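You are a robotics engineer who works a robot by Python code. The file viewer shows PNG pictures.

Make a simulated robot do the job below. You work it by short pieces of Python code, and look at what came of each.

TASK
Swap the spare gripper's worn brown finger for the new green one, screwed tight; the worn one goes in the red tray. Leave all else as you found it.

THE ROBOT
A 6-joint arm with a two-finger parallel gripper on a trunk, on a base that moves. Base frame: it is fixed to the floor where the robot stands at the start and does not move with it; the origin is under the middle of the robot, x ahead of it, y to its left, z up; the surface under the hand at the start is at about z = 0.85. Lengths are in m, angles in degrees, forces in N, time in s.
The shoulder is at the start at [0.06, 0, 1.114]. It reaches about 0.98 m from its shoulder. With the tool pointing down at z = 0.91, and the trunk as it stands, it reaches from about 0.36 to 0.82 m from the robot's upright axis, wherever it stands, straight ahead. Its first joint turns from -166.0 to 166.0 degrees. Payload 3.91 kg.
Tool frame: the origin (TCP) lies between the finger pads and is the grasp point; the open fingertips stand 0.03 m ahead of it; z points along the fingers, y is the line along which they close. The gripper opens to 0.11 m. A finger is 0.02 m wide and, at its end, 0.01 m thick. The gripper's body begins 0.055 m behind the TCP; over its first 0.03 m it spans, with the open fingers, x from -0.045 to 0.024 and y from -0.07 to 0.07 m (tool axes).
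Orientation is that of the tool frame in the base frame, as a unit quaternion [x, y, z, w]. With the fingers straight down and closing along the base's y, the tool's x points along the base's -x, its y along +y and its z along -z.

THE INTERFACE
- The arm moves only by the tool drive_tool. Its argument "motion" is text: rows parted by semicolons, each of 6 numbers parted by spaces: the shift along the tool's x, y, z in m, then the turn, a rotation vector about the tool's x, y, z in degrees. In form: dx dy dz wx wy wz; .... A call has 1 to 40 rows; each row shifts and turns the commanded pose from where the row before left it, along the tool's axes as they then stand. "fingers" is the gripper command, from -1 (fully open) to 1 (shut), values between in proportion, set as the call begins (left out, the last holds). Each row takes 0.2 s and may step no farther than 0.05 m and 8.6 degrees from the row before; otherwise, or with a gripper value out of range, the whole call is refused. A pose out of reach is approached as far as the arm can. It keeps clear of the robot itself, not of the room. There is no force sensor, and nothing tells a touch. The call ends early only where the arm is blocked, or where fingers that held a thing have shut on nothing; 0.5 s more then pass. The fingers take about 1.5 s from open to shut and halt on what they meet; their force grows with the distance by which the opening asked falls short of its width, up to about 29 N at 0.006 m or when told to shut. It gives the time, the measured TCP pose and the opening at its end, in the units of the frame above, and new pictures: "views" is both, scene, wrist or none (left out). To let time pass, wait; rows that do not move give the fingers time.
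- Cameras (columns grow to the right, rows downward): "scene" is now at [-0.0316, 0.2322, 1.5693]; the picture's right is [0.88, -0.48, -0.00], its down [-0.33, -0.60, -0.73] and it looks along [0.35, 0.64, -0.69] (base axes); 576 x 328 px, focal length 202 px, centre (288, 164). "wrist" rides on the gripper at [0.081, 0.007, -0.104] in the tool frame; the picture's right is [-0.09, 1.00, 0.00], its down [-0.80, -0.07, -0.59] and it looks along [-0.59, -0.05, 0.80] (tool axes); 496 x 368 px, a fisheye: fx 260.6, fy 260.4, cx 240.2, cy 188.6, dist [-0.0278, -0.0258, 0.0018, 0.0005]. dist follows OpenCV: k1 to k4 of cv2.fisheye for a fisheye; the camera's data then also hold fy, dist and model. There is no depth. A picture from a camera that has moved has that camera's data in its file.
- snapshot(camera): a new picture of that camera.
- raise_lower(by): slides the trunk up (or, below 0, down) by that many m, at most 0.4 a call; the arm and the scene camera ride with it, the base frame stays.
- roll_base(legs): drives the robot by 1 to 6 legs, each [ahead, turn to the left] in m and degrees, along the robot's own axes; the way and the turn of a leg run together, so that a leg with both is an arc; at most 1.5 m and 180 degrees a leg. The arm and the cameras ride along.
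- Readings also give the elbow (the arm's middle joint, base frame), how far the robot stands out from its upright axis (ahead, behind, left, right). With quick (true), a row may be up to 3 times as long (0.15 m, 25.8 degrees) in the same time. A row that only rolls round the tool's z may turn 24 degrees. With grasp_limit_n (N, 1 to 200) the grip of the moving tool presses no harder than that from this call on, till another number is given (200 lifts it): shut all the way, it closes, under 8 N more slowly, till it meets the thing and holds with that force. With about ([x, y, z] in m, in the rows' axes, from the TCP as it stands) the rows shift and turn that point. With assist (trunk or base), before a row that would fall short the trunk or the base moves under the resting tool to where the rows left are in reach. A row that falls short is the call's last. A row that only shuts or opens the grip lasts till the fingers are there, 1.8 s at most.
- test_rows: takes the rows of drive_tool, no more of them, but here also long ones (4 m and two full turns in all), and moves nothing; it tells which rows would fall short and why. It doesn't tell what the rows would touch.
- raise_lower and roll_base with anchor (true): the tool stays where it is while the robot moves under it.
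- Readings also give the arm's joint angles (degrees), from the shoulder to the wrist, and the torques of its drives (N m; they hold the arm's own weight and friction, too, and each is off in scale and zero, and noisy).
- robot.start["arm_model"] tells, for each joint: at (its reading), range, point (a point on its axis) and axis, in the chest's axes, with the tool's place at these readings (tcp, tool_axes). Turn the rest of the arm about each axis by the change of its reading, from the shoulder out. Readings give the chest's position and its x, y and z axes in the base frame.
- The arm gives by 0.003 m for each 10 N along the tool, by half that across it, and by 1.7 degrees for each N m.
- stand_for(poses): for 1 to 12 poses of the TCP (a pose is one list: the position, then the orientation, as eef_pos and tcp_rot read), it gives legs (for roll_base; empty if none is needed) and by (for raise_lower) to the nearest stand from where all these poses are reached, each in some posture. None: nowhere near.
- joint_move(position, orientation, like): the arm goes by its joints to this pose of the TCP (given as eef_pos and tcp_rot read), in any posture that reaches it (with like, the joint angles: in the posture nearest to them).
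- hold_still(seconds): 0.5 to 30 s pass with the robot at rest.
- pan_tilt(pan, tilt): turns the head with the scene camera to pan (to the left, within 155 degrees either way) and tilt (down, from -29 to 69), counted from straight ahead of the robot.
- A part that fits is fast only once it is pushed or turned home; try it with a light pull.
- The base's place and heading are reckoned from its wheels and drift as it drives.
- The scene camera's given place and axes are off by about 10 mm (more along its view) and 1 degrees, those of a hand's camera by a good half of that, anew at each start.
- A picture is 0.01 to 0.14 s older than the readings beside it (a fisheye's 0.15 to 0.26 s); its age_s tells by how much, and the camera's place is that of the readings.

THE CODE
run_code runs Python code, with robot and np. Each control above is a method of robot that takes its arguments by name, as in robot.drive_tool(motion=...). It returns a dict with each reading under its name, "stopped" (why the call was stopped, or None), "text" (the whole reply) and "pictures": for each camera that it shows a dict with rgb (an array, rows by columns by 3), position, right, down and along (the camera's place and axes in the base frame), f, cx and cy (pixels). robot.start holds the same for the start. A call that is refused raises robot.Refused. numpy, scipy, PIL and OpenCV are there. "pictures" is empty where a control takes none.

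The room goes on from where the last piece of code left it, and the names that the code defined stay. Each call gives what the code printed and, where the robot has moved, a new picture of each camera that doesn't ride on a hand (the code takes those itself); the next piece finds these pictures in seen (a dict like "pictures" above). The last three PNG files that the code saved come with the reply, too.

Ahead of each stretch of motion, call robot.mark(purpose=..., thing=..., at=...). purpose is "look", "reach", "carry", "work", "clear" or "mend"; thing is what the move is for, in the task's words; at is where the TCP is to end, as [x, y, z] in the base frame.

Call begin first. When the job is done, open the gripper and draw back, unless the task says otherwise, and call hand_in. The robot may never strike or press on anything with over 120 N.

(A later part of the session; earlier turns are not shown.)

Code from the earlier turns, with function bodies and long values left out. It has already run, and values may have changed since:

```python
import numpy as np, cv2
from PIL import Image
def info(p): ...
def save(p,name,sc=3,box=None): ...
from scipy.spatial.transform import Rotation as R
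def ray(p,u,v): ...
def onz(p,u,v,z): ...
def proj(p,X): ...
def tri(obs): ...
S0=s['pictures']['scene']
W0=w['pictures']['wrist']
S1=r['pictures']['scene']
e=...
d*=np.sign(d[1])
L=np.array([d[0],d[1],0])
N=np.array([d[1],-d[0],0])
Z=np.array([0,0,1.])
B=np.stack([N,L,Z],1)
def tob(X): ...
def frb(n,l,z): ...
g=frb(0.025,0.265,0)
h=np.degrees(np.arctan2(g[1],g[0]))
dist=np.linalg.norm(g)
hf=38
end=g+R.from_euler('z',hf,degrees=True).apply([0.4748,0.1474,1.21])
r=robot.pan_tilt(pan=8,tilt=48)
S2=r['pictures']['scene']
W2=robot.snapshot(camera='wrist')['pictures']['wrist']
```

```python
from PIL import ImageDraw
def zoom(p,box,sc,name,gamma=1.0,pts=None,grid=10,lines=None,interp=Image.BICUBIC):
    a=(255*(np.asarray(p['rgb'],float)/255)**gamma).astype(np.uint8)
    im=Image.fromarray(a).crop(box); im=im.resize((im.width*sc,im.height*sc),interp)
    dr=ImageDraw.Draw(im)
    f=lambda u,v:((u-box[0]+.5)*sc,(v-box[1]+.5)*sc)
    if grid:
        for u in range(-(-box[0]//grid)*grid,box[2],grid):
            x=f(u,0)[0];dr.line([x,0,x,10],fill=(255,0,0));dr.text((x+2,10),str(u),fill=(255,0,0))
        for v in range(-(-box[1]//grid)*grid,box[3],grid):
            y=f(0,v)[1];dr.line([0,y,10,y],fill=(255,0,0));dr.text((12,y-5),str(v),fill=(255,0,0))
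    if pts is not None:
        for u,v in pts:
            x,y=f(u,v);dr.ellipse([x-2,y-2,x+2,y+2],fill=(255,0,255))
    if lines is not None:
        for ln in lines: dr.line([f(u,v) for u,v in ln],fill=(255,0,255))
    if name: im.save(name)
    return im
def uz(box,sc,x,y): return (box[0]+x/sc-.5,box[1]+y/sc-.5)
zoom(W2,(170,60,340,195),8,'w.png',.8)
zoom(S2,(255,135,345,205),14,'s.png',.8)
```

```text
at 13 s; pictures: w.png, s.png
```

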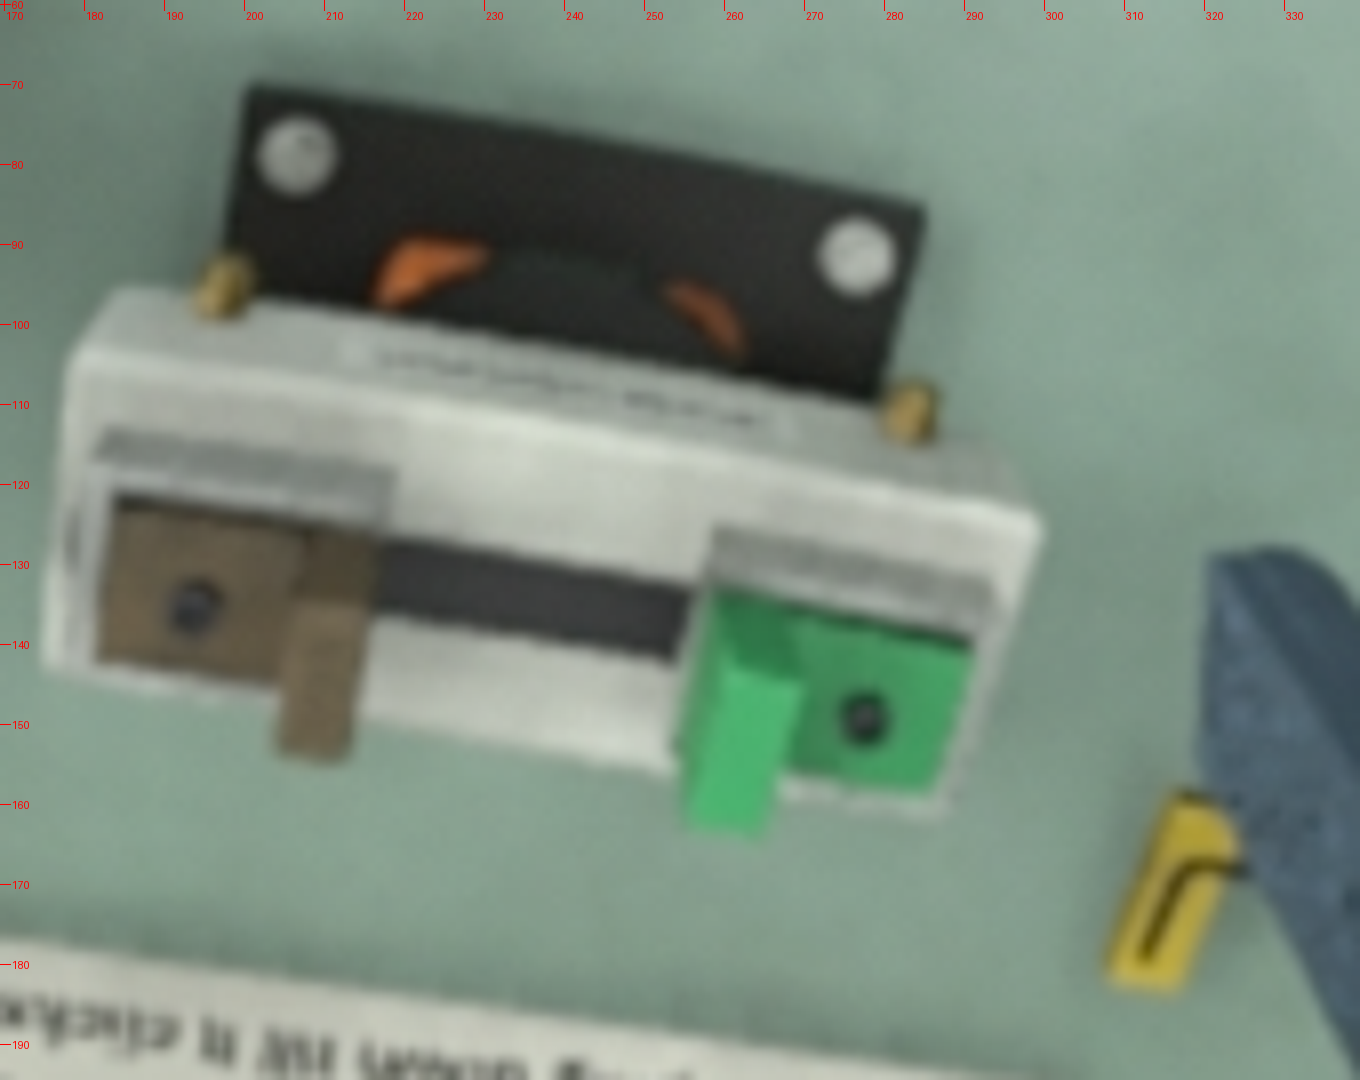

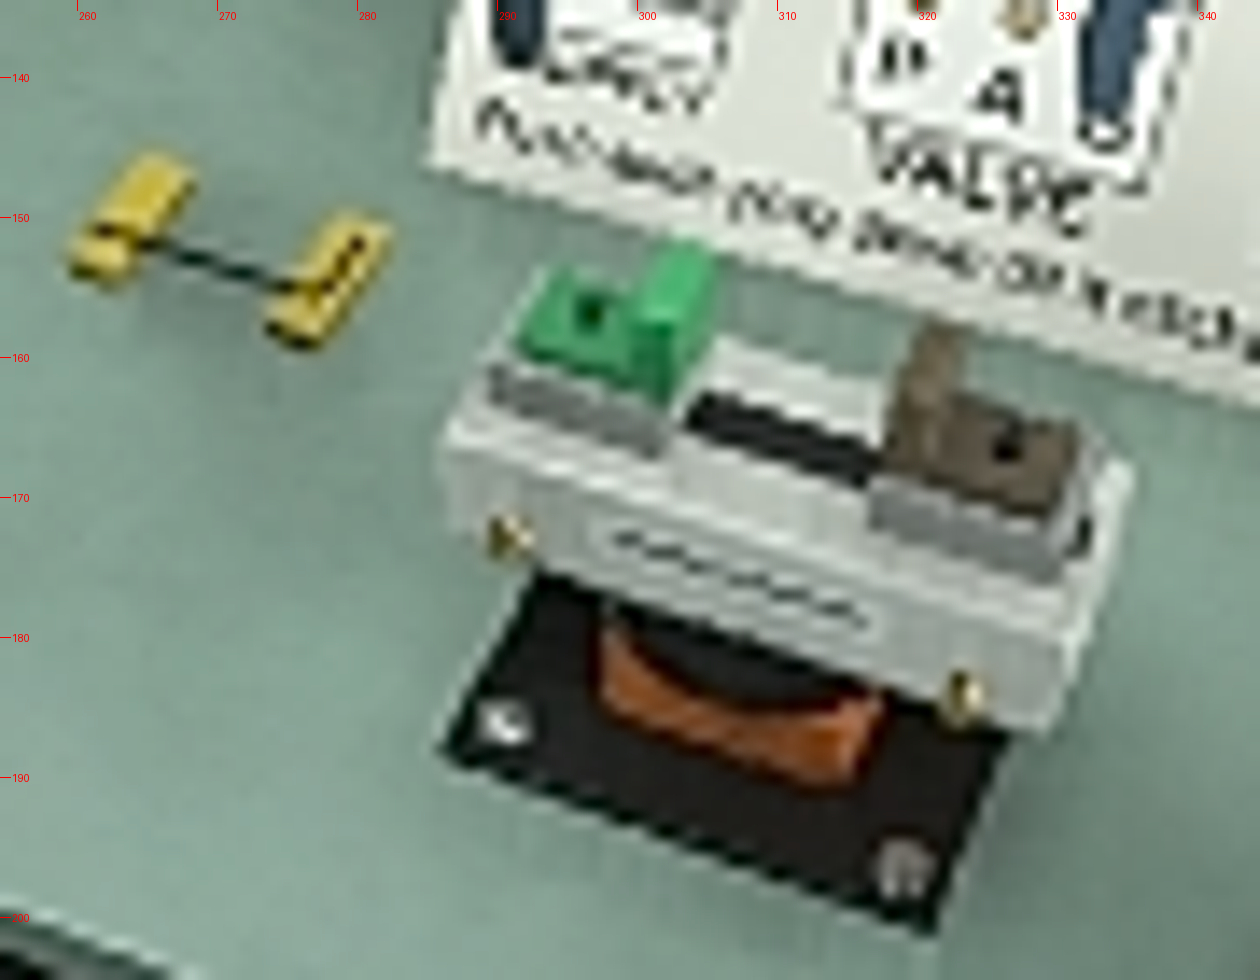

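```python
bw=(170,60,340,195);bs=(255,135,345,205)
for n,(a,b) in dict(screw=((196,607),(1005,442)),screwg=((865,720),(590,310)),plF=((245,83),(935,938)),plL=((926,205),(438,755)),boltR=((297,155),(903,865)),boltL=((857,257),(503,720)),keytip=((1143,965),(362,237)),rest=((1105,985),(395,222)),rest2=((1178,995),(343,210)),bodyFL=((1043,520),(438,438)),bodyFR=((72,352),(1075,640)),gtop=((765,838),(668,238)),gtop2=((682,826),(718,250)),btop=((275,755),(968,328))).items():
    X,e_=tri([(W2,*uz(bw,8,*a)),(S2,*uz(bs,14,*b))]);print(n,tob(X),e_)
print(tob(W2['position']))
for n,(u,v,z) in dict(p1b=(396,57,.85),p1back=(373,292,.85),p1top=(215,427,1.11),p2=(760,490,.85),p2b=(390,437,.85),corner=(1107,250,.85),edge=(420,38,.85)).items():
    print(n,tob(onz(W2,u/2.5,v/2.5,z)))
print(tob(onz(S2,892/3,260/3,1.11)),tob(onz(S2,1172/3,312/3,1.11)),tob(tri([(S2,1172/3,312/3),(S0,1179/3,395/3)])[0]))
print(robot.snapshot(camera='wrist').keys()); print(repr(r['eef_pos']),repr(r['tcp_rot']))
```

```text
screw [0.5244 0.4996 0.9897] [array([ 3.8, -1.7]), array([ 1.5, -0.4])]
screwg [0.5355 0.6238 0.9746] [array([4.3, 0.4]), array([1.6, 0.5])]
plF [0.4625 0.4801 0.8408] [array([ 3.5, -1. ]), array([ 1.6, -0.1])]
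plL [0.4664 0.6415 0.8322] [array([3.8, 0.4]), array([1.6, 0.5])]
boltR [0.4756 0.4953 0.8516] [array([ 3.5, -1. ]), array([ 1.6, -0.1])]
boltL [0.4804 0.626  0.8423] [array([3.6, 0.3]), array([1.5, 0.4])]
keytip [0.6784 0.7691 0.816 ] [array([2.3, 1.1]), array([1. , 0.7])]
rest [0.6809 0.7557 0.8266] [array([2.6, 1.1]), array([1.1, 0.7])]
rest2 [0.6829 0.7799 0.8223] [array([1.9, 1. ]), array([0.8, 0.6])]
bodyFL [0.5044 0.6584 0.9341] [array([4. , 0.9]), array([1.5, 0.6])]
bodyFR [0.4937 0.4669 0.9553] [array([ 3. , -1.4]), array([ 1.3, -0.3])]
gtop [0.5495 0.606  0.9989] [array([4.7, 0.1]), array([1.7, 0.3])]
gtop2 [0.546  0.5899 1.0044] [array([ 4.8, -0.4]), array([1.7, 0.2])]
btop [0.5376 0.5176 1.014 ] [array([ 3.7, -1.6]), array([ 1.4, -0.4])]
[0.3695 0.5301 1.3137]
p1b [0.3804 0.3871 0.85  ]
p1back [0.5682 0.3854 0.85  ]
p1top [0.525  0.3919 1.11  ]
p2 [0.702 0.742 0.85 ]
p2b [0.7047 0.4023 0.85  ]
corner [0.3698 1.0087 0.85  ]
edge [0.365  0.4027 0.85  ]
[0.829  0.7495 1.11  ] [0.8462 0.343  1.11  ] [0.8694 0.3399 1.0952]
dict_keys(['stopped', 'text', 'taken', 'pictures'])
[0.2169, 0.6724, 1.2096] [-0.318, 0.948, 0.0, 0.001]
at 13 s; pictures: none, as the robot has not moved
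```

```python
from scipy.spatial.transform import Slerp
RB=R.from_matrix(B)
# all my poses are in the bench frame (n,l,z)
def meas(r): return tob(r['eef_pos']), RB.inv()*R.from_quat(r['tcp_rot'])
def down(xh):  # tool down, tool x at heading xh (bench frame)
    a=np.radians(xh);x=np.array([np.cos(a),np.sin(a),0]);z=np.array([0,0,-1.]);return R.from_matrix(np.stack([x,np.cross(z,x),z],1))
def Rz(a): return R.from_euler('z',a,degrees=True)
def Rx(a): return R.from_euler('x',a,degrees=True)
def Ry(a): return R.from_euler('y',a,degrees=True)
last=r
cp,cR=meas(r)
LOG=[];WP={}
def mkrows(poses,p0=None,R0=None):
    p=cp if p0 is None else p0;Q=cR if R0 is None else R0;rows=[]
    for p1,Q1 in poses:
        rows.append(np.r_[Q.inv().apply(p1-p),(Q.inv()*Q1).as_rotvec(degrees=True)]);p,Q=p1,Q1
    return '; '.join(' '.join('%.6f'%x for x in row) for row in rows)
def path(wps,v=0.035,w=7.5,ease=True,rnd=True):
    P=[cp]+[np.array(p,float) for p,_ in wps];Q=[cR]+[q for _,q in wps]
    c=[max(np.linalg.norm(P[i+1]-P[i])/v,np.degrees((Q[i].inv()*Q[i+1]).magnitude())/w,1e-6) for i in range(len(wps))]
    T=np.r_[0,np.cumsum(c)];n=int(np.ceil(T[-1]+(1.4 if ease and T[-1]>1.5 else 0)))
    wts=np.ones(n)
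    if ease and n>2:
        wts[0]=.55;wts[-1]=.35;wts[-2]=min(wts[-2],.75)
    t=np.minimum(np.cumsum(wts)/wts.sum()*T[-1],T[-1])
    sl=Slerp(T,R.concatenate(Q));P=np.array(P)
    return [(np.array([np.interp(x,T,P[:,k]) for k in range(3)]),sl(x)) for x in t]
def opening(wd): return float(np.clip(1-2*wd/0.11,-1,1))
def run(poses,quiet=False,**kw):
    global cp,cR,last
    for i in range(0,len(poses),40):
        ch=poses[i:i+40]
        r=robot.drive_tool(motion=mkrows(ch),**kw);last=r
        cp,cR=np.array(ch[-1][0]),ch[-1][1]
        p,Q=meas(r);LOG.append((cp.copy(),cR,r))
        if r['stopped']: print('STOPPED',r['stopped'],r['text']);break
    if not quiet: print('t',r['clock'],'at',p,'err mm',np.round((p-cp)*1e3,2),'deg',np.round((Q*cR.inv()).as_rotvec(degrees=True),2),'grip',r['gripper_width'],'\n  q',r['joint angles'],'tq',r['joint torques'])
    return r
def go(wps,v=0.035,w=7.5,**kw): return run(path(wps,v,w),**kw)
def test(wps,p0=None,R0=None): print(robot.test_rows(motion=mkrows([(np.array(p,float),q) for p,q in wps],p0,R0))['text'])
def bcam(p):
    q=dict(p)
    for k in ('position','right','down','along'): q[k]=tob(p[k])
    return q
def shot(name,cam='wrist'):
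    p=bcam(robot.snapshot(camera=cam)['pictures'][cam]);p['cp']=cp.copy();p['cR']=cR;p['mp'],p['mR']=meas(last);p['gw']=last['gripper_width'];WP[name]=p;return p
def mark(purpose,thing,p): robot.mark(purpose=purpose,thing=thing,at=[float(x) for x in frb(*p)])
shot('a0')
print(cR.as_matrix())
p1=np.array([0.52,0.545,1.09])
mark('reach','hex key',[0.60,0.79,0.89])
go([(p1,down(232))])
save(shot('a1'),'w.png',2.5)
```

```text
[[-0.9639 -0.2664  0.002 ]
 [-0.2664  0.9639 -0.0001]
 [-0.0019 -0.0006 -1.    ]]
t 15.4 at [0.5202 0.5433 1.0898] err mm [ 0.16 -1.71 -0.2 ] deg [ 0.08  0.14 -0.15] grip 0.1101 
  q [-14.8, 20.3, 0.0, 104.6, 0.2, 55.4, -21.7] tq [-1.98, -15.81, -0.26, -7.25, -0.09, -0.03, 0.12]
at 15 s; pictures: scene, w.png
```

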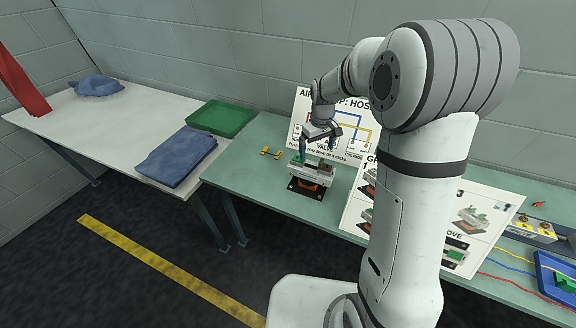

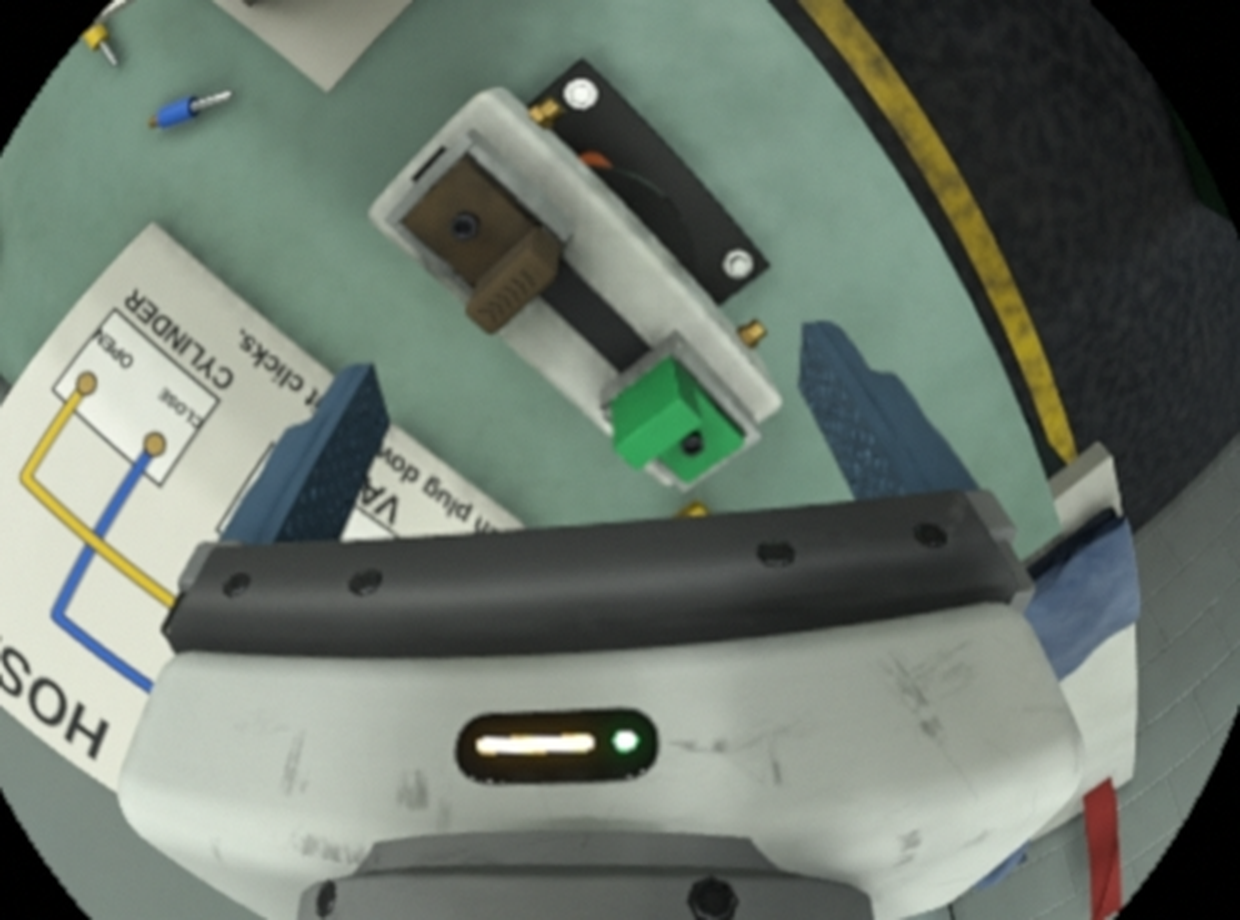

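```python
zoom(WP['a1'],(140,15,325,205),6,'w.png',.7)
zoom(WP['a1'],(150,50,235,140),12,'w2.png',.6)
```

```text
at 15 s; pictures: w.png, w2.png
```

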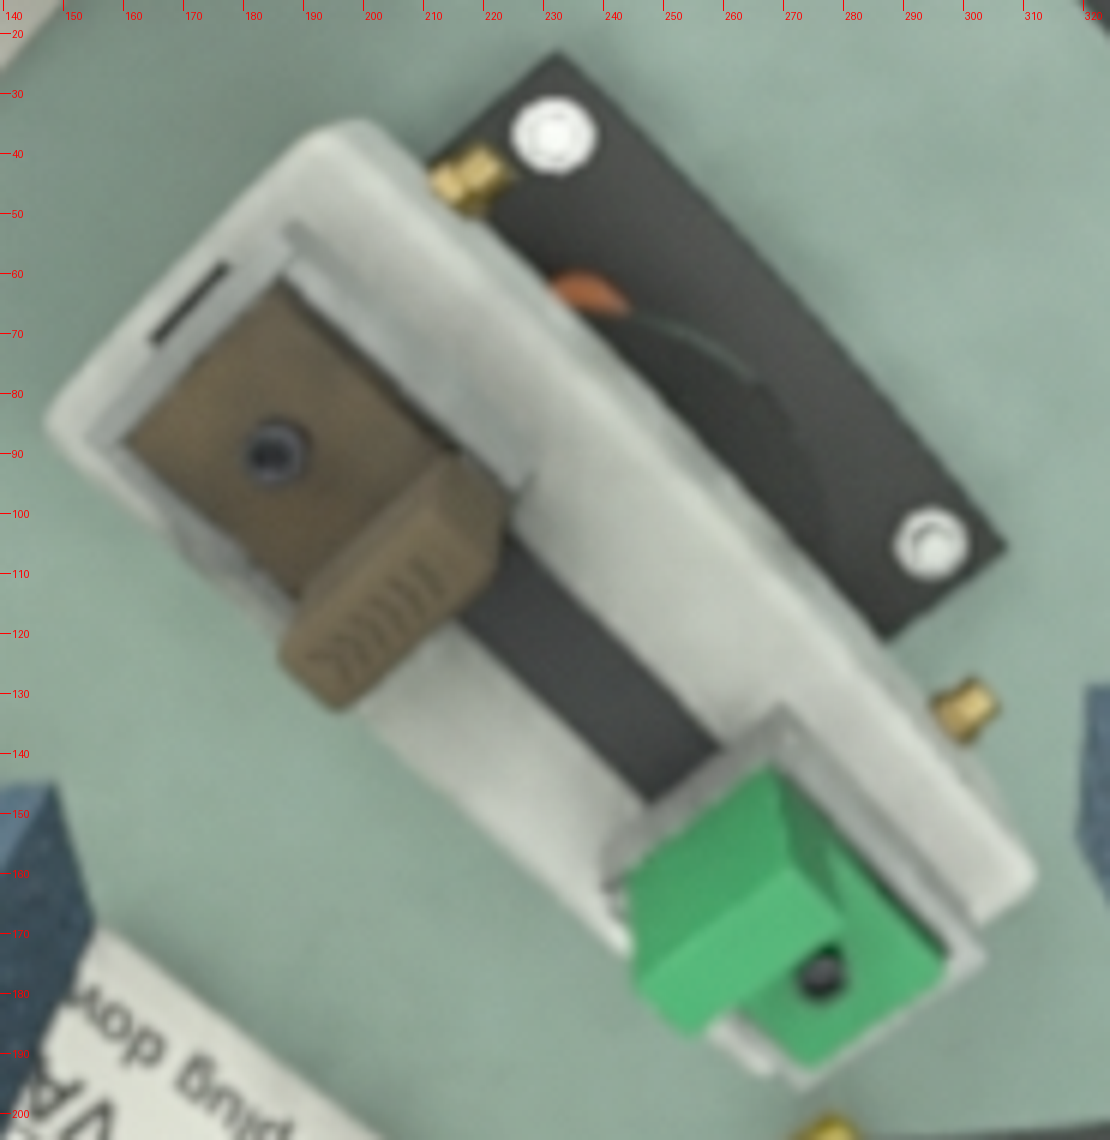

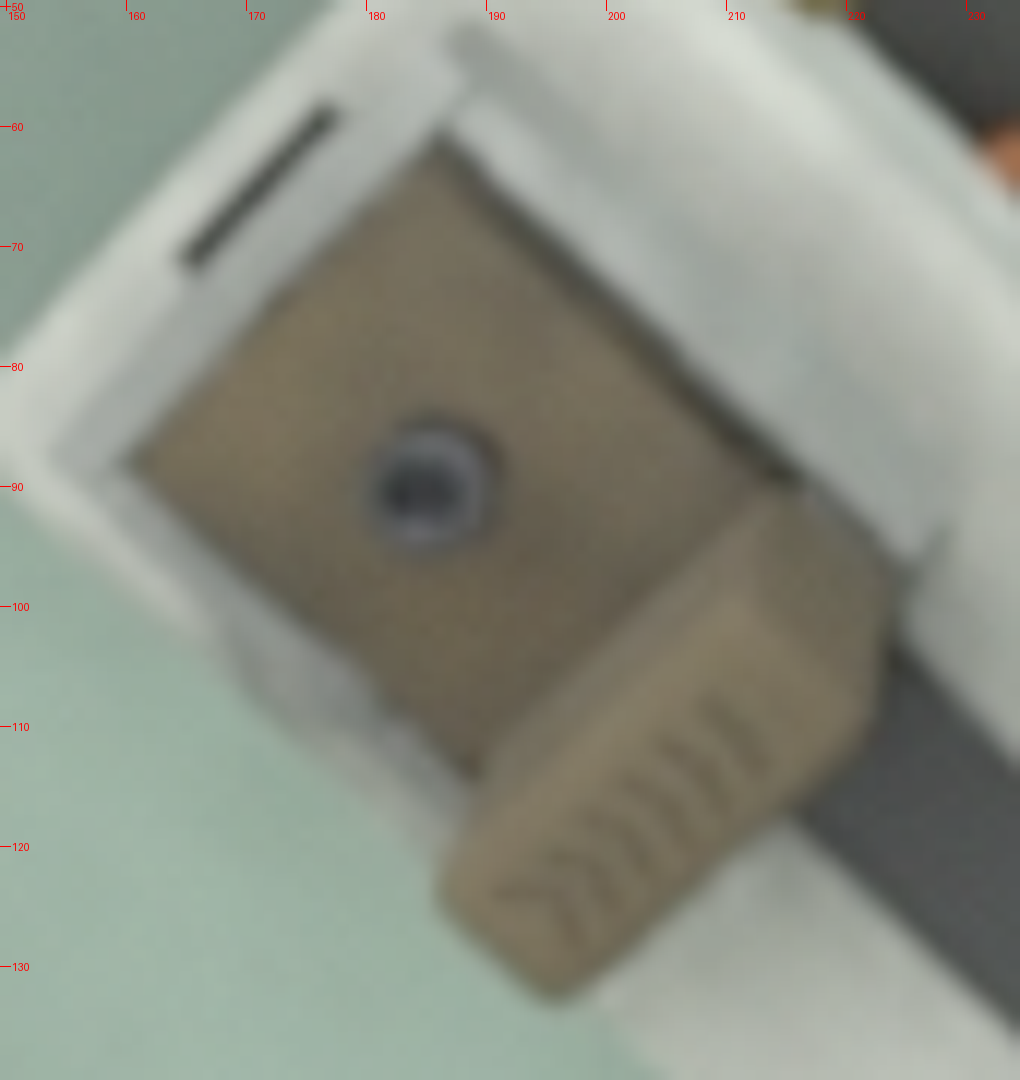

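```python
OB={}
def add(img,box,sc,**kw):
    for k,(x,y) in kw.items(): OB.setdefault(k,{})[img]=uz(box,sc,x,y)
add('a0',(170,60),8,screw=(195,610),screwg=(865,721),plF=(245,83),plL=(926,205),boltR=(297,155),boltL=(857,257),gtBO=(765,838),gtBI=(682,826),gtFO=(803,682),gtFI=(716,668),gfFO=(976,648),gfBO=(932,795),bfFO=(112,503),bfBO=(95,662),bfFI=(310,530),slotF=(693,590),slotB=(676,664))
add('a1',(140,15),6,screwg=(820,977),plF=(557,47),plL=(1010,546),boltR=(554,135),boltL=(931,543),gtBO=(690,1040),gtBI=(635,993),gtFO=(842,922),gtFI=(788,868),gfFO=(948,965),gfBO=(810,1070),slotF=(722,747),slotB=(651,806))
add('a1',(150,50),12,screw=(425,490),bfFO=(432,152),bfBO=(122,466),bfFI=(760,480),bfBI=(478,778),btFO=(745,600),btBO=(435,885))
for k,o in OB.items():
    if len(o)>1: print(k,*tri([(WP[i],*uv) for i,uv in o.items()]))
```

```text
screw [0.5402 0.4931 0.9678] [array([0.5, 0.7]), array([-0. , -1.4])]
screwg [0.539  0.6186 0.9727] [array([0.2, 1.1]), array([ 0.6, -1.6])]
plF [0.4688 0.4737 0.8263] [array([0.6, 0.4]), array([-0.3, -0.9])]
plL [0.4696 0.6362 0.8314] [array([0.7, 1.2]), array([ 0.2, -1.7])]
boltR [0.4839 0.4889 0.8314] [array([0.7, 0.5]), array([-0.3, -1. ])]
boltL [0.4848 0.6221 0.8344] [array([0.5, 0.9]), array([ 0.1, -1.3])]
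gtBO [0.5548 0.6011 0.9943] [array([0.1, 0.9]), array([ 0.6, -1.3])]
gtBI [0.5517 0.5848 1.0009] [array([0.2, 1.2]), array([ 0.7, -1.7])]
gtFO [0.5235 0.6007 0.9931] [array([0.3, 1.1]), array([ 0.5, -1.6])]
gtFI [0.5215 0.5846 0.9987] [array([0.4, 1.4]), array([ 0.7, -2.2])]
gfFO [0.5233 0.6375 0.9645] [array([0.3, 1. ]), array([ 0.5, -1.4])]
gfBO [0.5553 0.6372 0.9666] [array([0.2, 1.1]), array([ 0.6, -1.5])]
bfFO [0.5213 0.4754 0.9662] [array([0.5, 0.4]), array([-0.2, -1. ])]
bfBO [0.5578 0.4739 0.9603] [array([0.5, 0.6]), array([-0.1, -1.2])]
bfFI [0.5242 0.5116 0.9599] [array([0.5, 0.6]), array([-0. , -1.2])]
slotF [0.5305 0.5854 0.9453] [array([0.3, 0.8]), array([ 0.3, -1.3])]
slotB [0.5474 0.5856 0.945 ] [array([0.3, 1. ]), array([ 0.4, -1.5])]
at 15 s; pictures: none, as the robot has not moved
```

```python
p=[0.542,0.567,0.985]
mark('look','screw of the worn brown finger',p)
go([(p,down(270))])
save(shot('a2'),'w.png',2.5)
u,v=proj(WP['a2'],[0.54,0.493,0.968])[0];print(u,v)
u,v=int(u),int(v)
zoom(WP['a2'],(u-25,v-25,u+25,v+25),20,'w2.png',.6)
```

```text
t 17.3 at [0.542  0.5657 0.986 ] err mm [-0.03 -1.27  1.  ] deg [-0.   -0.   -0.03] grip 0.1101 
  q [-15.8, 32.2, 0.0, 104.1, 0.0, 43.6, -58.7] tq [-2.04, -18.68, -0.31, -6.49, -0.01, -0.07, 0.14]
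229.80022260814866 41.05686173322408
at 17 s; pictures: scene, w.png, w2.png
```

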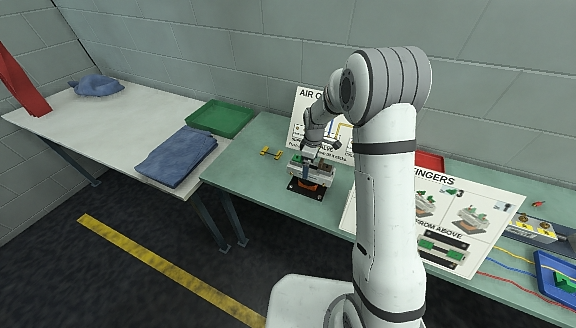

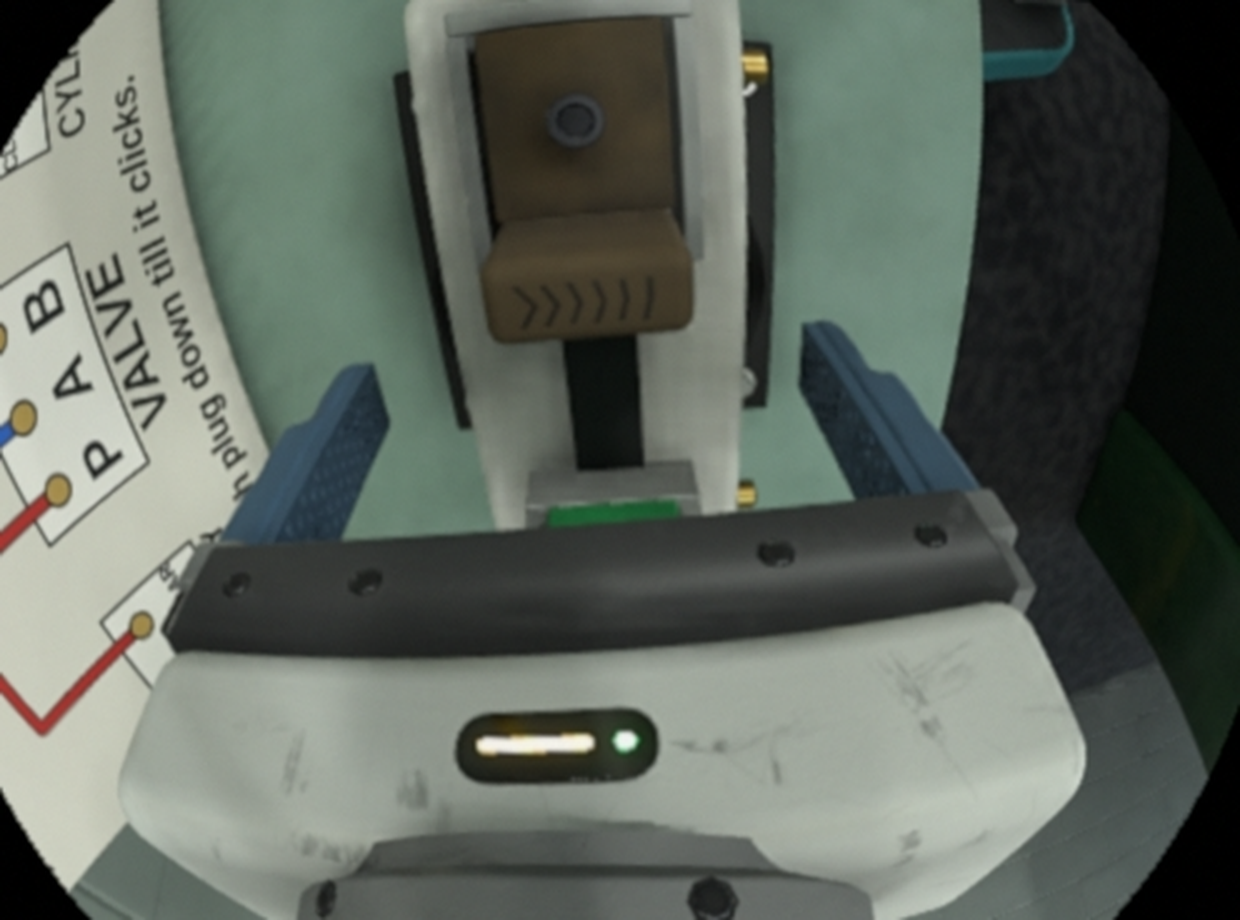

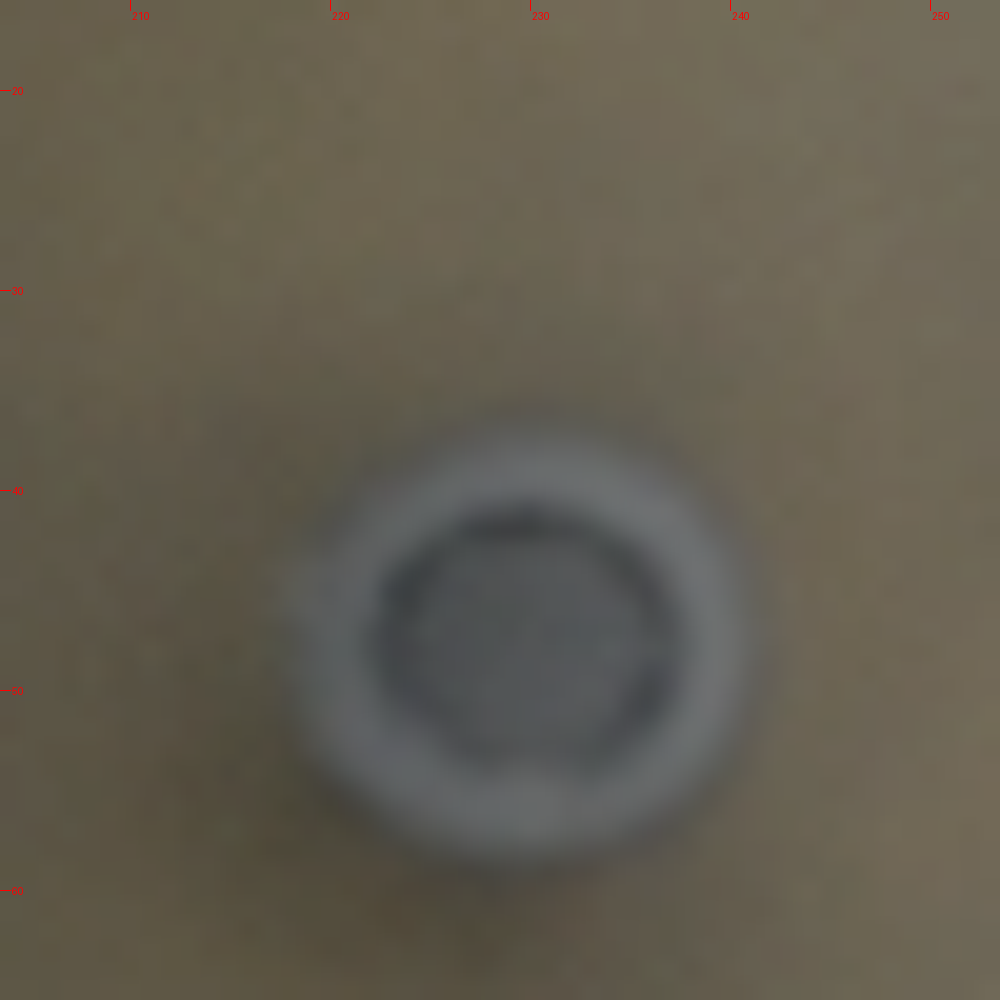

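```python
def shot(name,cam='wrist',n=6):
    ps=[robot.snapshot(camera=cam)['pictures'][cam] for i in range(n)]
    p=bcam(ps[-1]);a=np.array([q['rgb'] for q in ps],float)
    p['rgb']=a[min(1,n-1):].mean(0);p['sd']=a.std(0).mean();p['psd']=np.std([q['position'] for q in ps],0)
    p['cp']=cp.copy();p['cR']=cR;p['mp'],p['mR']=meas(last);p['gw']=last['gripper_width'];p['q']=last['joint angles'];WP[name]=p;return p
old=WP['a2'];p=shot('a2');print(p['sd'],p['psd'],p['position']-old['position'])
print(robot.snapshot(camera='wrist')['text'])
def rect(p,c,half,n=800,ax=([0,-1,0],[-1,0,0])):
    # top view: right = -l, down = -n
    t=np.linspace(-half,half,n);a,b=np.meshgrid(t,t)
    X=np.array(c)+a.reshape(-1,1)*np.array(ax[0])+b.reshape(-1,1)*np.array(ax[1])
    uv=proj(p,X).reshape(n,n,2).astype(np.float32)
    return cv2.remap(np.asarray(p['rgb'],np.float32),uv[...,0],uv[...,1],cv2.INTER_CUBIC)
def stretch(a,lo=.5,hi=99.5):
    l,h=np.percentile(a,[lo,hi]);return np.clip((a-l)/(h-l)*255,0,255).astype(np.uint8)
c=onz(p,229.8,47.7,0.966);print(c)
Image.fromarray(stretch(rect(p,c,.008))).save('w2.png')
zoom(p,(150,0,320,215),6,'w.png',.7)
```

```text
3.6989263298406065 [0. 0. 0.] [0. 0. 0.]
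taken
[0.5404 0.4964 0.966 ]
at 17 s; pictures: w2.png, w.png
```

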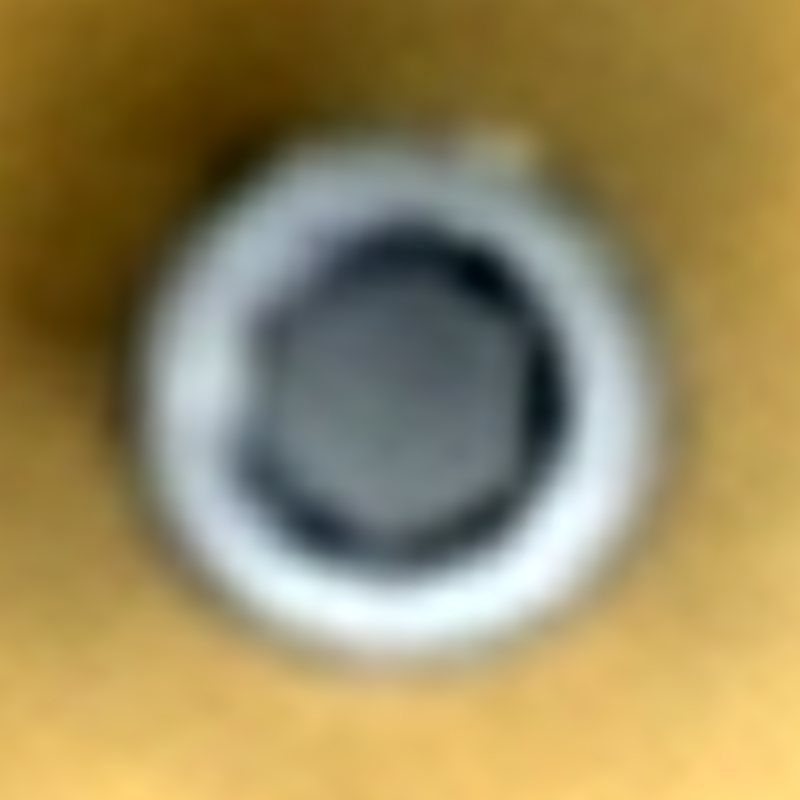

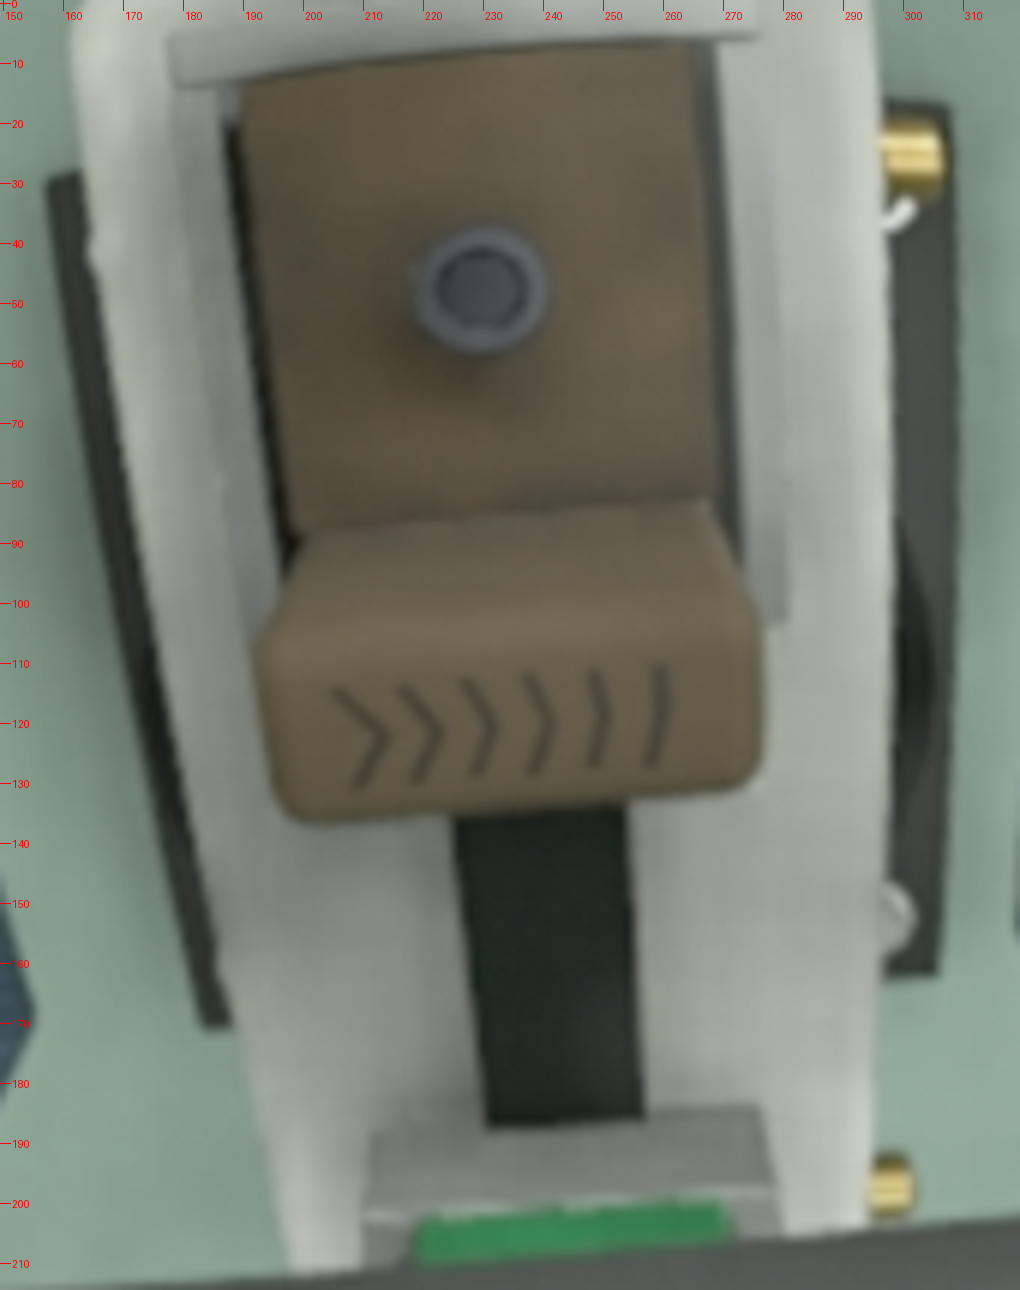

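```python
zoom(WP['a2'],(85,135,175,225),11,'w.png',.7)
zoom(WP['a2'],(305,118,395,208),11,'w2.png',.7)
for k,p in WP.items():
    M=p['mR'].inv();print(k,M.apply(p['position']-p['mp']),M.apply(p['right']),M.apply(p['along']))
p=WP['a2']
print(proj(p,p['mp']+p['mR'].apply([[.01,-.055,.03],[-.01,-.055,.03],[.01,.055,.03],[-.01,.055,.03]])))
```

```text
a0 [ 0.0809  0.0069 -0.1043] [-0.0861  0.9963 -0.0001] [-0.5924 -0.0511  0.8041]
a1 [ 0.0789  0.0071 -0.1046] [-0.0894  0.996   0.0004] [-0.591  -0.0533  0.8049]
a2 [ 0.0799  0.0072 -0.102 ] [-0.088   0.9962  0.0003] [-0.5921 -0.0526  0.8041]
[[148.6541 158.8645]
 [156.8909 185.3456]
 [331.4837 144.701 ]
 [328.4938 172.9228]]
at 17 s; pictures: w.png, w2.png
```

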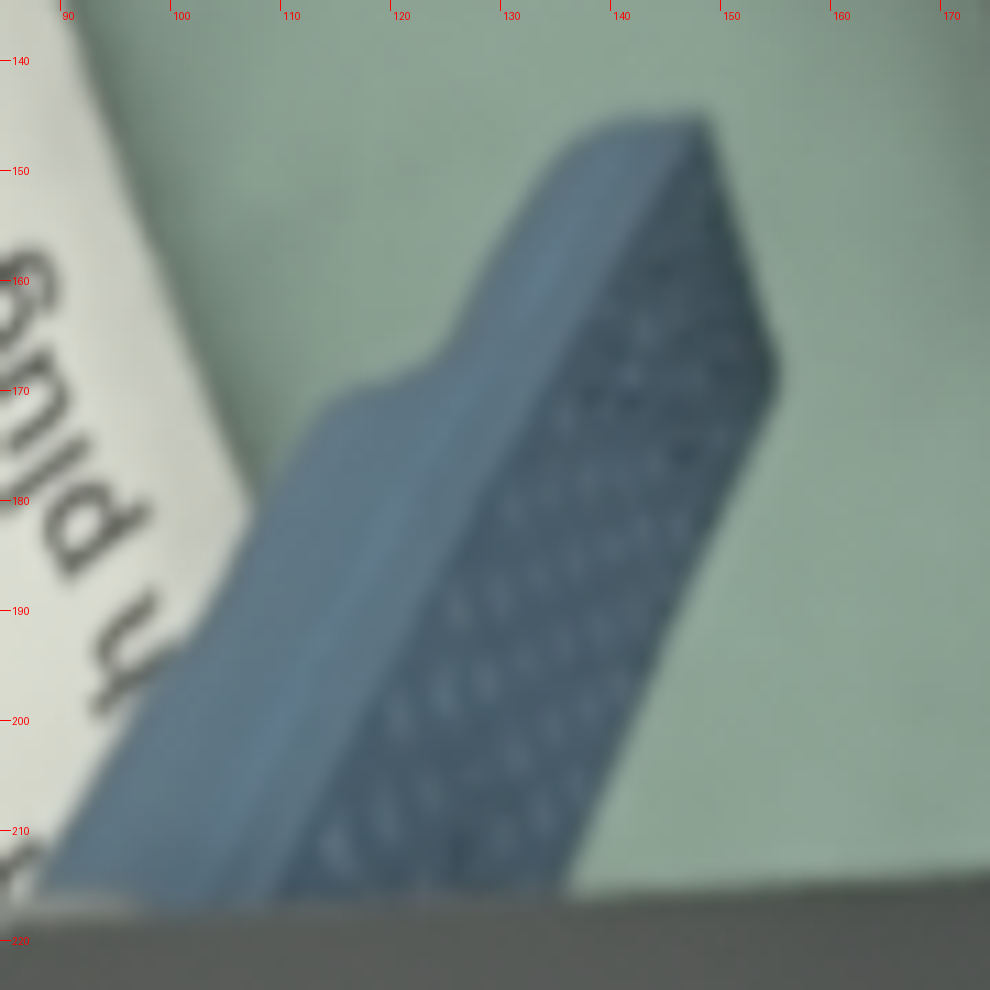

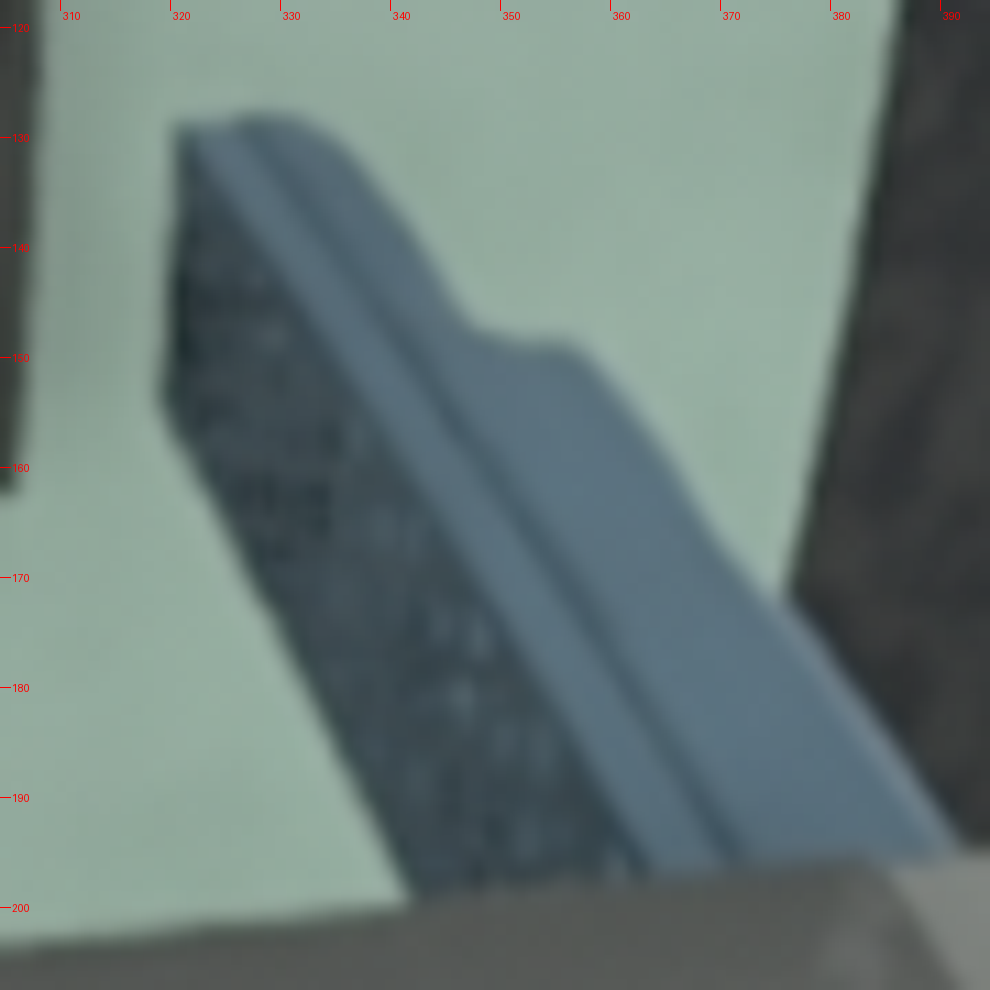

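```python
from scipy.optimize import least_squares
add('a2',(150,0),6,bfFO=(686,42),bfBO=(240,82),bfFI=(712,497),bfBI=(292,532),slotF=(647,1121),slotB=(486,1131),plF=(950,102),plL=(941,977),plBR=(45,180),plBL=(202,1030))
OB['screw']['a2']=(229.8,47.7)
TOOLPTS=[([.01,-.055,.03],uz((85,135),11,705,108)),([-.01,-.055,.03],uz((85,135),11,786,380)),([.01,.055,.03],uz((305,118),11,174,120)),([-.01,.055,.03],uz((305,118),11,160,412))]
TOOLLINES=[([.01,-.055],uz((85,135),11,272,895)),([-.01,-.055],uz((85,135),11,566,888)),([.01,.055],uz((305,118),11,645,865)),([-.01,.055],uz((305,118),11,411,893))]
t0=np.array([.081,.007,-.1037]);al=np.array([-.5920,-.0518,.8042]);ri=np.array([-.0872,.9962,0]);al/=np.linalg.norm(al);ri-=al*(ri@al);ri/=np.linalg.norm(ri)
RC0=R.from_matrix(np.stack([ri,np.cross(al,ri),al],1))
KW={k:W0[k] for k in('f','fy','cx','cy','dist','model')}
def mkcam(p,Q,he):
    M=(Q*R.from_rotvec(he[3:6])*RC0).as_matrix()
    return dict(KW,position=p+Q.apply(t0+he[:3]),right=M[:,0],down=M[:,1],along=M[:,2])
def camtool(p):
    if 'raw' not in p: p['raw']={k:np.array(p[k]) for k in('position','right','down','along')}
    q=p['raw'];Q=R.from_matrix(np.stack([q['right'],q['down'],q['along']],1))*RC0.inv()
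    return q['position']-Q.apply(t0),Q
HE=np.zeros(6);PT={};SIG={'screw':.25,'screwg':.4}
EXTRA=[]
def ba(verbose=True):
    global HE,COFF
    ims=sorted({i for o in OB.values() if len(o)>1 for i in o});ks=[k for k,o in OB.items() if len(o)>1]
    ct={i:camtool(WP[i]) for i in ims}
    X0=[PT[k] if k in PT else tri([(WP[i],*uv) for i,uv in OB[k].items()])[0] for k in ks]
    x0=np.r_[HE,np.zeros(6),np.zeros(6*len(ims)),np.ravel(X0)]
    def un(x):
        he=x[:6];d=x[12:12+6*len(ims)].reshape(-1,6)
        T={i:(WP[i]['cp']+d[j,:3],R.from_rotvec(d[j,3:])*WP[i]['cR']) for j,i in enumerate(ims)}
        return he,x[6:12],d,T,dict(zip(ks,x[12+6*len(ims):].reshape(-1,3)))
    def f(x):
        he,off,d,T,P=un(x);o=[he[:3]/.005,he[3:]/.01,off[:3]/.001,off[3:]/.002]
        c=mkcam(np.zeros(3),R.identity(),he)
        for X,uv in TOOLPTS:o.append((proj(c,X)[0]-uv)/.7)
        for xy,uv in TOOLLINES:
            a,b=ray(c,*uv);nn=np.cross(b,[0,0,1]);nn/=np.linalg.norm(nn);o.append([(np.r_[xy,0]-a)@nn/.0004])
        for j,i in enumerate(ims):
            p,Q=T[i];c=mkcam(p,Q,he);w=WP[i]
            o+=[(d[j,:3]-off[:3])/.0006,(d[j,3:]-off[3:])/.002,(p-w['mp'])/.0009,(p-ct[i][0])/.0009,(Q*w['mR'].inv()).as_rotvec()/.002,(Q*ct[i][1].inv()).as_rotvec()/.0015]
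            kk=[k for k in ks if i in OB[k]]
            o.append(((proj(c,[P[k] for k in kk])-[OB[k][i] for k in kk])/np.array([[SIG.get(k,.6)] for k in kk])).ravel())
        for g in EXTRA:o.append(np.atleast_1d(g(P)))
        return np.concatenate(o)
    s_=least_squares(f,x0,x_scale=.001,loss='soft_l1',f_scale=2)
    he,off,d,T,P=un(s_.x);HE=he.copy();COFF=off.copy();PT.update(P)
    sd=np.sqrt(np.diag(np.linalg.inv(s_.jac.T@s_.jac)))
    for i in ims: WP[i].update(mkcam(*T[i],he));WP[i]['T']=T[i]
    if verbose:
        print('he',he[:3]*1e3,np.degrees(he[3:]),'sd',sd[:3]*1e3,np.degrees(sd[3:6]),'cost',s_.cost,len(s_.fun))
        print('tool res',np.round(s_.fun[12:12+2*len(TOOLPTS)+len(TOOLLINES)],1))
        for j,i in enumerate(ims):print(i,'-cmd',np.round(d[j,:3]*1e3,2),np.round(np.degrees(d[j,3:]),2),'-cam',np.round((T[i][0]-ct[i][0])*1e3,2),np.round((T[i][1]*ct[i][1].inv()).as_rotvec(degrees=True),2),'-eef',np.round((T[i][0]-WP[i]['mp'])*1e3,2))
        for j,k in enumerate(ks):print(k,P[k],np.round(sd[12+6*len(ims)+3*j:][:3]*1e3,1),{i:tuple(np.round(proj(WP[i],P[k])[0]-uv,1).tolist()) for i,uv in OB[k].items()})
ba()
```

```text
he [ -5.1321   1.3952 -11.9646] [-0.8101 -0.1816  0.2372] sd [0.4471 0.6117 0.6364] [0.152  0.166  0.2261] cost 18.51575893208529 166
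tool res [-0.  -0.7  0.3  0.8  0.4 -0.6 -0.3  0.7 -0.8  0.7  0.9 -1.3]
a0 -cmd [-0.04 -0.16  0.12] [0.02 0.01 0.01] -cam [-0.15 -0.15 -0.46] [ 0.01  0.03 -0.05] -eef [-0.04 -0.16  0.12]
a1 -cmd [ 0.87 -0.63  0.39] [ 0.04  0.12 -0.18] -cam [-0.52 -0.4  -0.27] [ 0.02 -0.05  0.09] -eef [0.71 1.08 0.59]
a2 -cmd [-0.14 -0.62  0.09] [ 0.01 -0.   -0.06] -cam [-0.01 -0.51  0.77] [-0.01  0.02  0.02] -eef [-0.11  0.65 -0.91]
screw [0.5369 0.5002 0.9911] [0.7 0.5 1.7] {'a0': (-0.0, 0.0), 'a1': (0.0, 0.0), 'a2': (-0.0, -0.0)}
screwg [0.539  0.623  0.9908] [1.  1.3 2.3] {'a0': (-0.0, -0.0), 'a1': (-0.0, 0.0)}
plF [0.4678 0.4838 0.8571] [1.  0.9 3.1] {'a0': (0.0, 0.1), 'a1': (0.0, -0.1), 'a2': (-0.0, -0.0)}
plL [0.47   0.6409 0.8585] [1.  1.5 3. ] {'a0': (0.2, 0.6), 'a1': (0.2, -0.1), 'a2': (0.1, -0.3)}
boltR [0.4824 0.4982 0.8612] [1.2 1.  6.8] {'a0': (0.1, 0.1), 'a1': (-0.0, -0.1)}
boltL [0.4846 0.6272 0.8598] [1.2 2.  5.7] {'a0': (-0.0, -0.0), 'a1': (-0.0, 0.0)}
gtBO [0.5546 0.6056 1.0112] [1.5 1.6 3. ] {'a0': (-0.0, -0.3), 'a1': (-0.1, 0.2)}
gtBI [0.5516 0.5896 1.0177] [1.5 1.4 3. ] {'a0': (0.0, 0.0), 'a1': (0.0, -0.0)}
gtFO [0.5237 0.6052 1.0109] [1.1 1.4 2.7] {'a0': (-0.0, -0.0), 'a1': (-0.0, 0.0)}
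gtFI [0.5218 0.5894 1.0164] [1.1 1.3 2.7] {'a0': (0.1, 0.4), 'a1': (0.1, -0.3)}
gfFO [0.5235 0.6416 0.9832] [1.2 1.8 3.1] {'a0': (-0.0, -0.2), 'a1': (-0.0, 0.1)}
gfBO [0.5551 0.6415 0.9845] [1.6 1.9 3.3] {'a0': (-0.0, -0.1), 'a1': (-0.0, 0.1)}
bfFO [0.5208 0.4826 0.983 ] [0.7 0.6 2. ] {'a0': (0.1, -0.6), 'a1': (-1.0, 0.0), 'a2': (0.1, 0.3)}
bfBO [0.5521 0.4822 0.987 ] [1.  0.6 2.9] {'a0': (-0.1, -0.0), 'a1': (0.0, -0.0), 'a2': (-0.0, 0.0)}
bfFI [0.5216 0.5184 0.9845] [0.6 0.6 1.8] {'a0': (-0.1, 0.1), 'a1': (0.4, 0.6), 'a2': (0.0, -0.3)}
slotF [0.5296 0.5903 0.9651] [0.6 1.  1.7] {'a0': (-0.1, -0.3), 'a1': (-0.0, 0.1), 'a2': (-0.1, 0.1)}
slotB [0.547  0.5912 0.9632] [0.7 1.1 1.8] {'a0': (0.1, -0.0), 'a1': (-0.2, 0.2), 'a2': (0.1, -0.1)}
bfBI [0.5538 0.5186 0.9826] [1.  0.9 3.3] {'a1': (-0.2, -0.5), 'a2': (-0.1, 0.3)}
at 17 s; pictures: none, as the robot has not moved
```

```python
def shot(name,cam='wrist',n=6):
    ps=[robot.snapshot(camera=cam)['pictures'][cam] for i in range(n)]
    p=bcam(ps[-1]);a=np.array([q['rgb'] for q in ps],float)
    p['rgb']=a[min(1,n-1):].mean(0)
    p['cp']=cp.copy();p['cR']=cR;p['mp'],p['mR']=meas(last);p['gw']=last['gripper_width'];p['q']=last['joint angles'];WP[name]=p
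    if cam=='wrist':
        a,Q=camtool(p);T=(.45*cp+.35*a+.2*p['mp'],R.from_rotvec(.6*(Q*cR.inv()).as_rotvec())*cR);p['T']=T;p.update(mkcam(*T,HE))
    return p
mark('reach','hex key',[0.60,0.79,0.89])
go([([0.542,0.62,1.03],down(270)),([0.56,0.735,1.045],Ry(-10)*down(270))])
save(shot('a3'),'w.png',2.5)
print(cR.as_matrix())
go([([0.565,0.79,0.975],Ry(-30)*down(270))],fingers=opening(.03))
save(shot('a4'),'w2.png',2.5)
```

```text
t 19.1 at [0.5589 0.735  1.044 ] err mm [-1.12  0.03 -1.  ] deg [-0.23 -0.12  0.36] grip 0.1101 
  q [-30.2, 38.9, 0.0, 81.5, -9.2, 52.9, -39.4] tq [-1.2, -21.93, -0.25, -8.44, -0.1, -0.12, 0.06]
[[-0.     -0.9848  0.1736]
 [-1.      0.      0.    ]
 [-0.     -0.1736 -0.9848]]
t 20.5 at [0.565  0.7918 0.975 ] err mm [0.03 1.75 0.  ] deg [ 0.04  0.04 -0.02] grip 0.03 
  q [-37.7, 46.3, 0.0, 84.1, -40.4, 37.9, -6.9] tq [-1.34, -23.52, -0.4, -7.34, -0.35, -0.09, 0.02]
at 21 s; pictures: scene, w.png, w2.png
```

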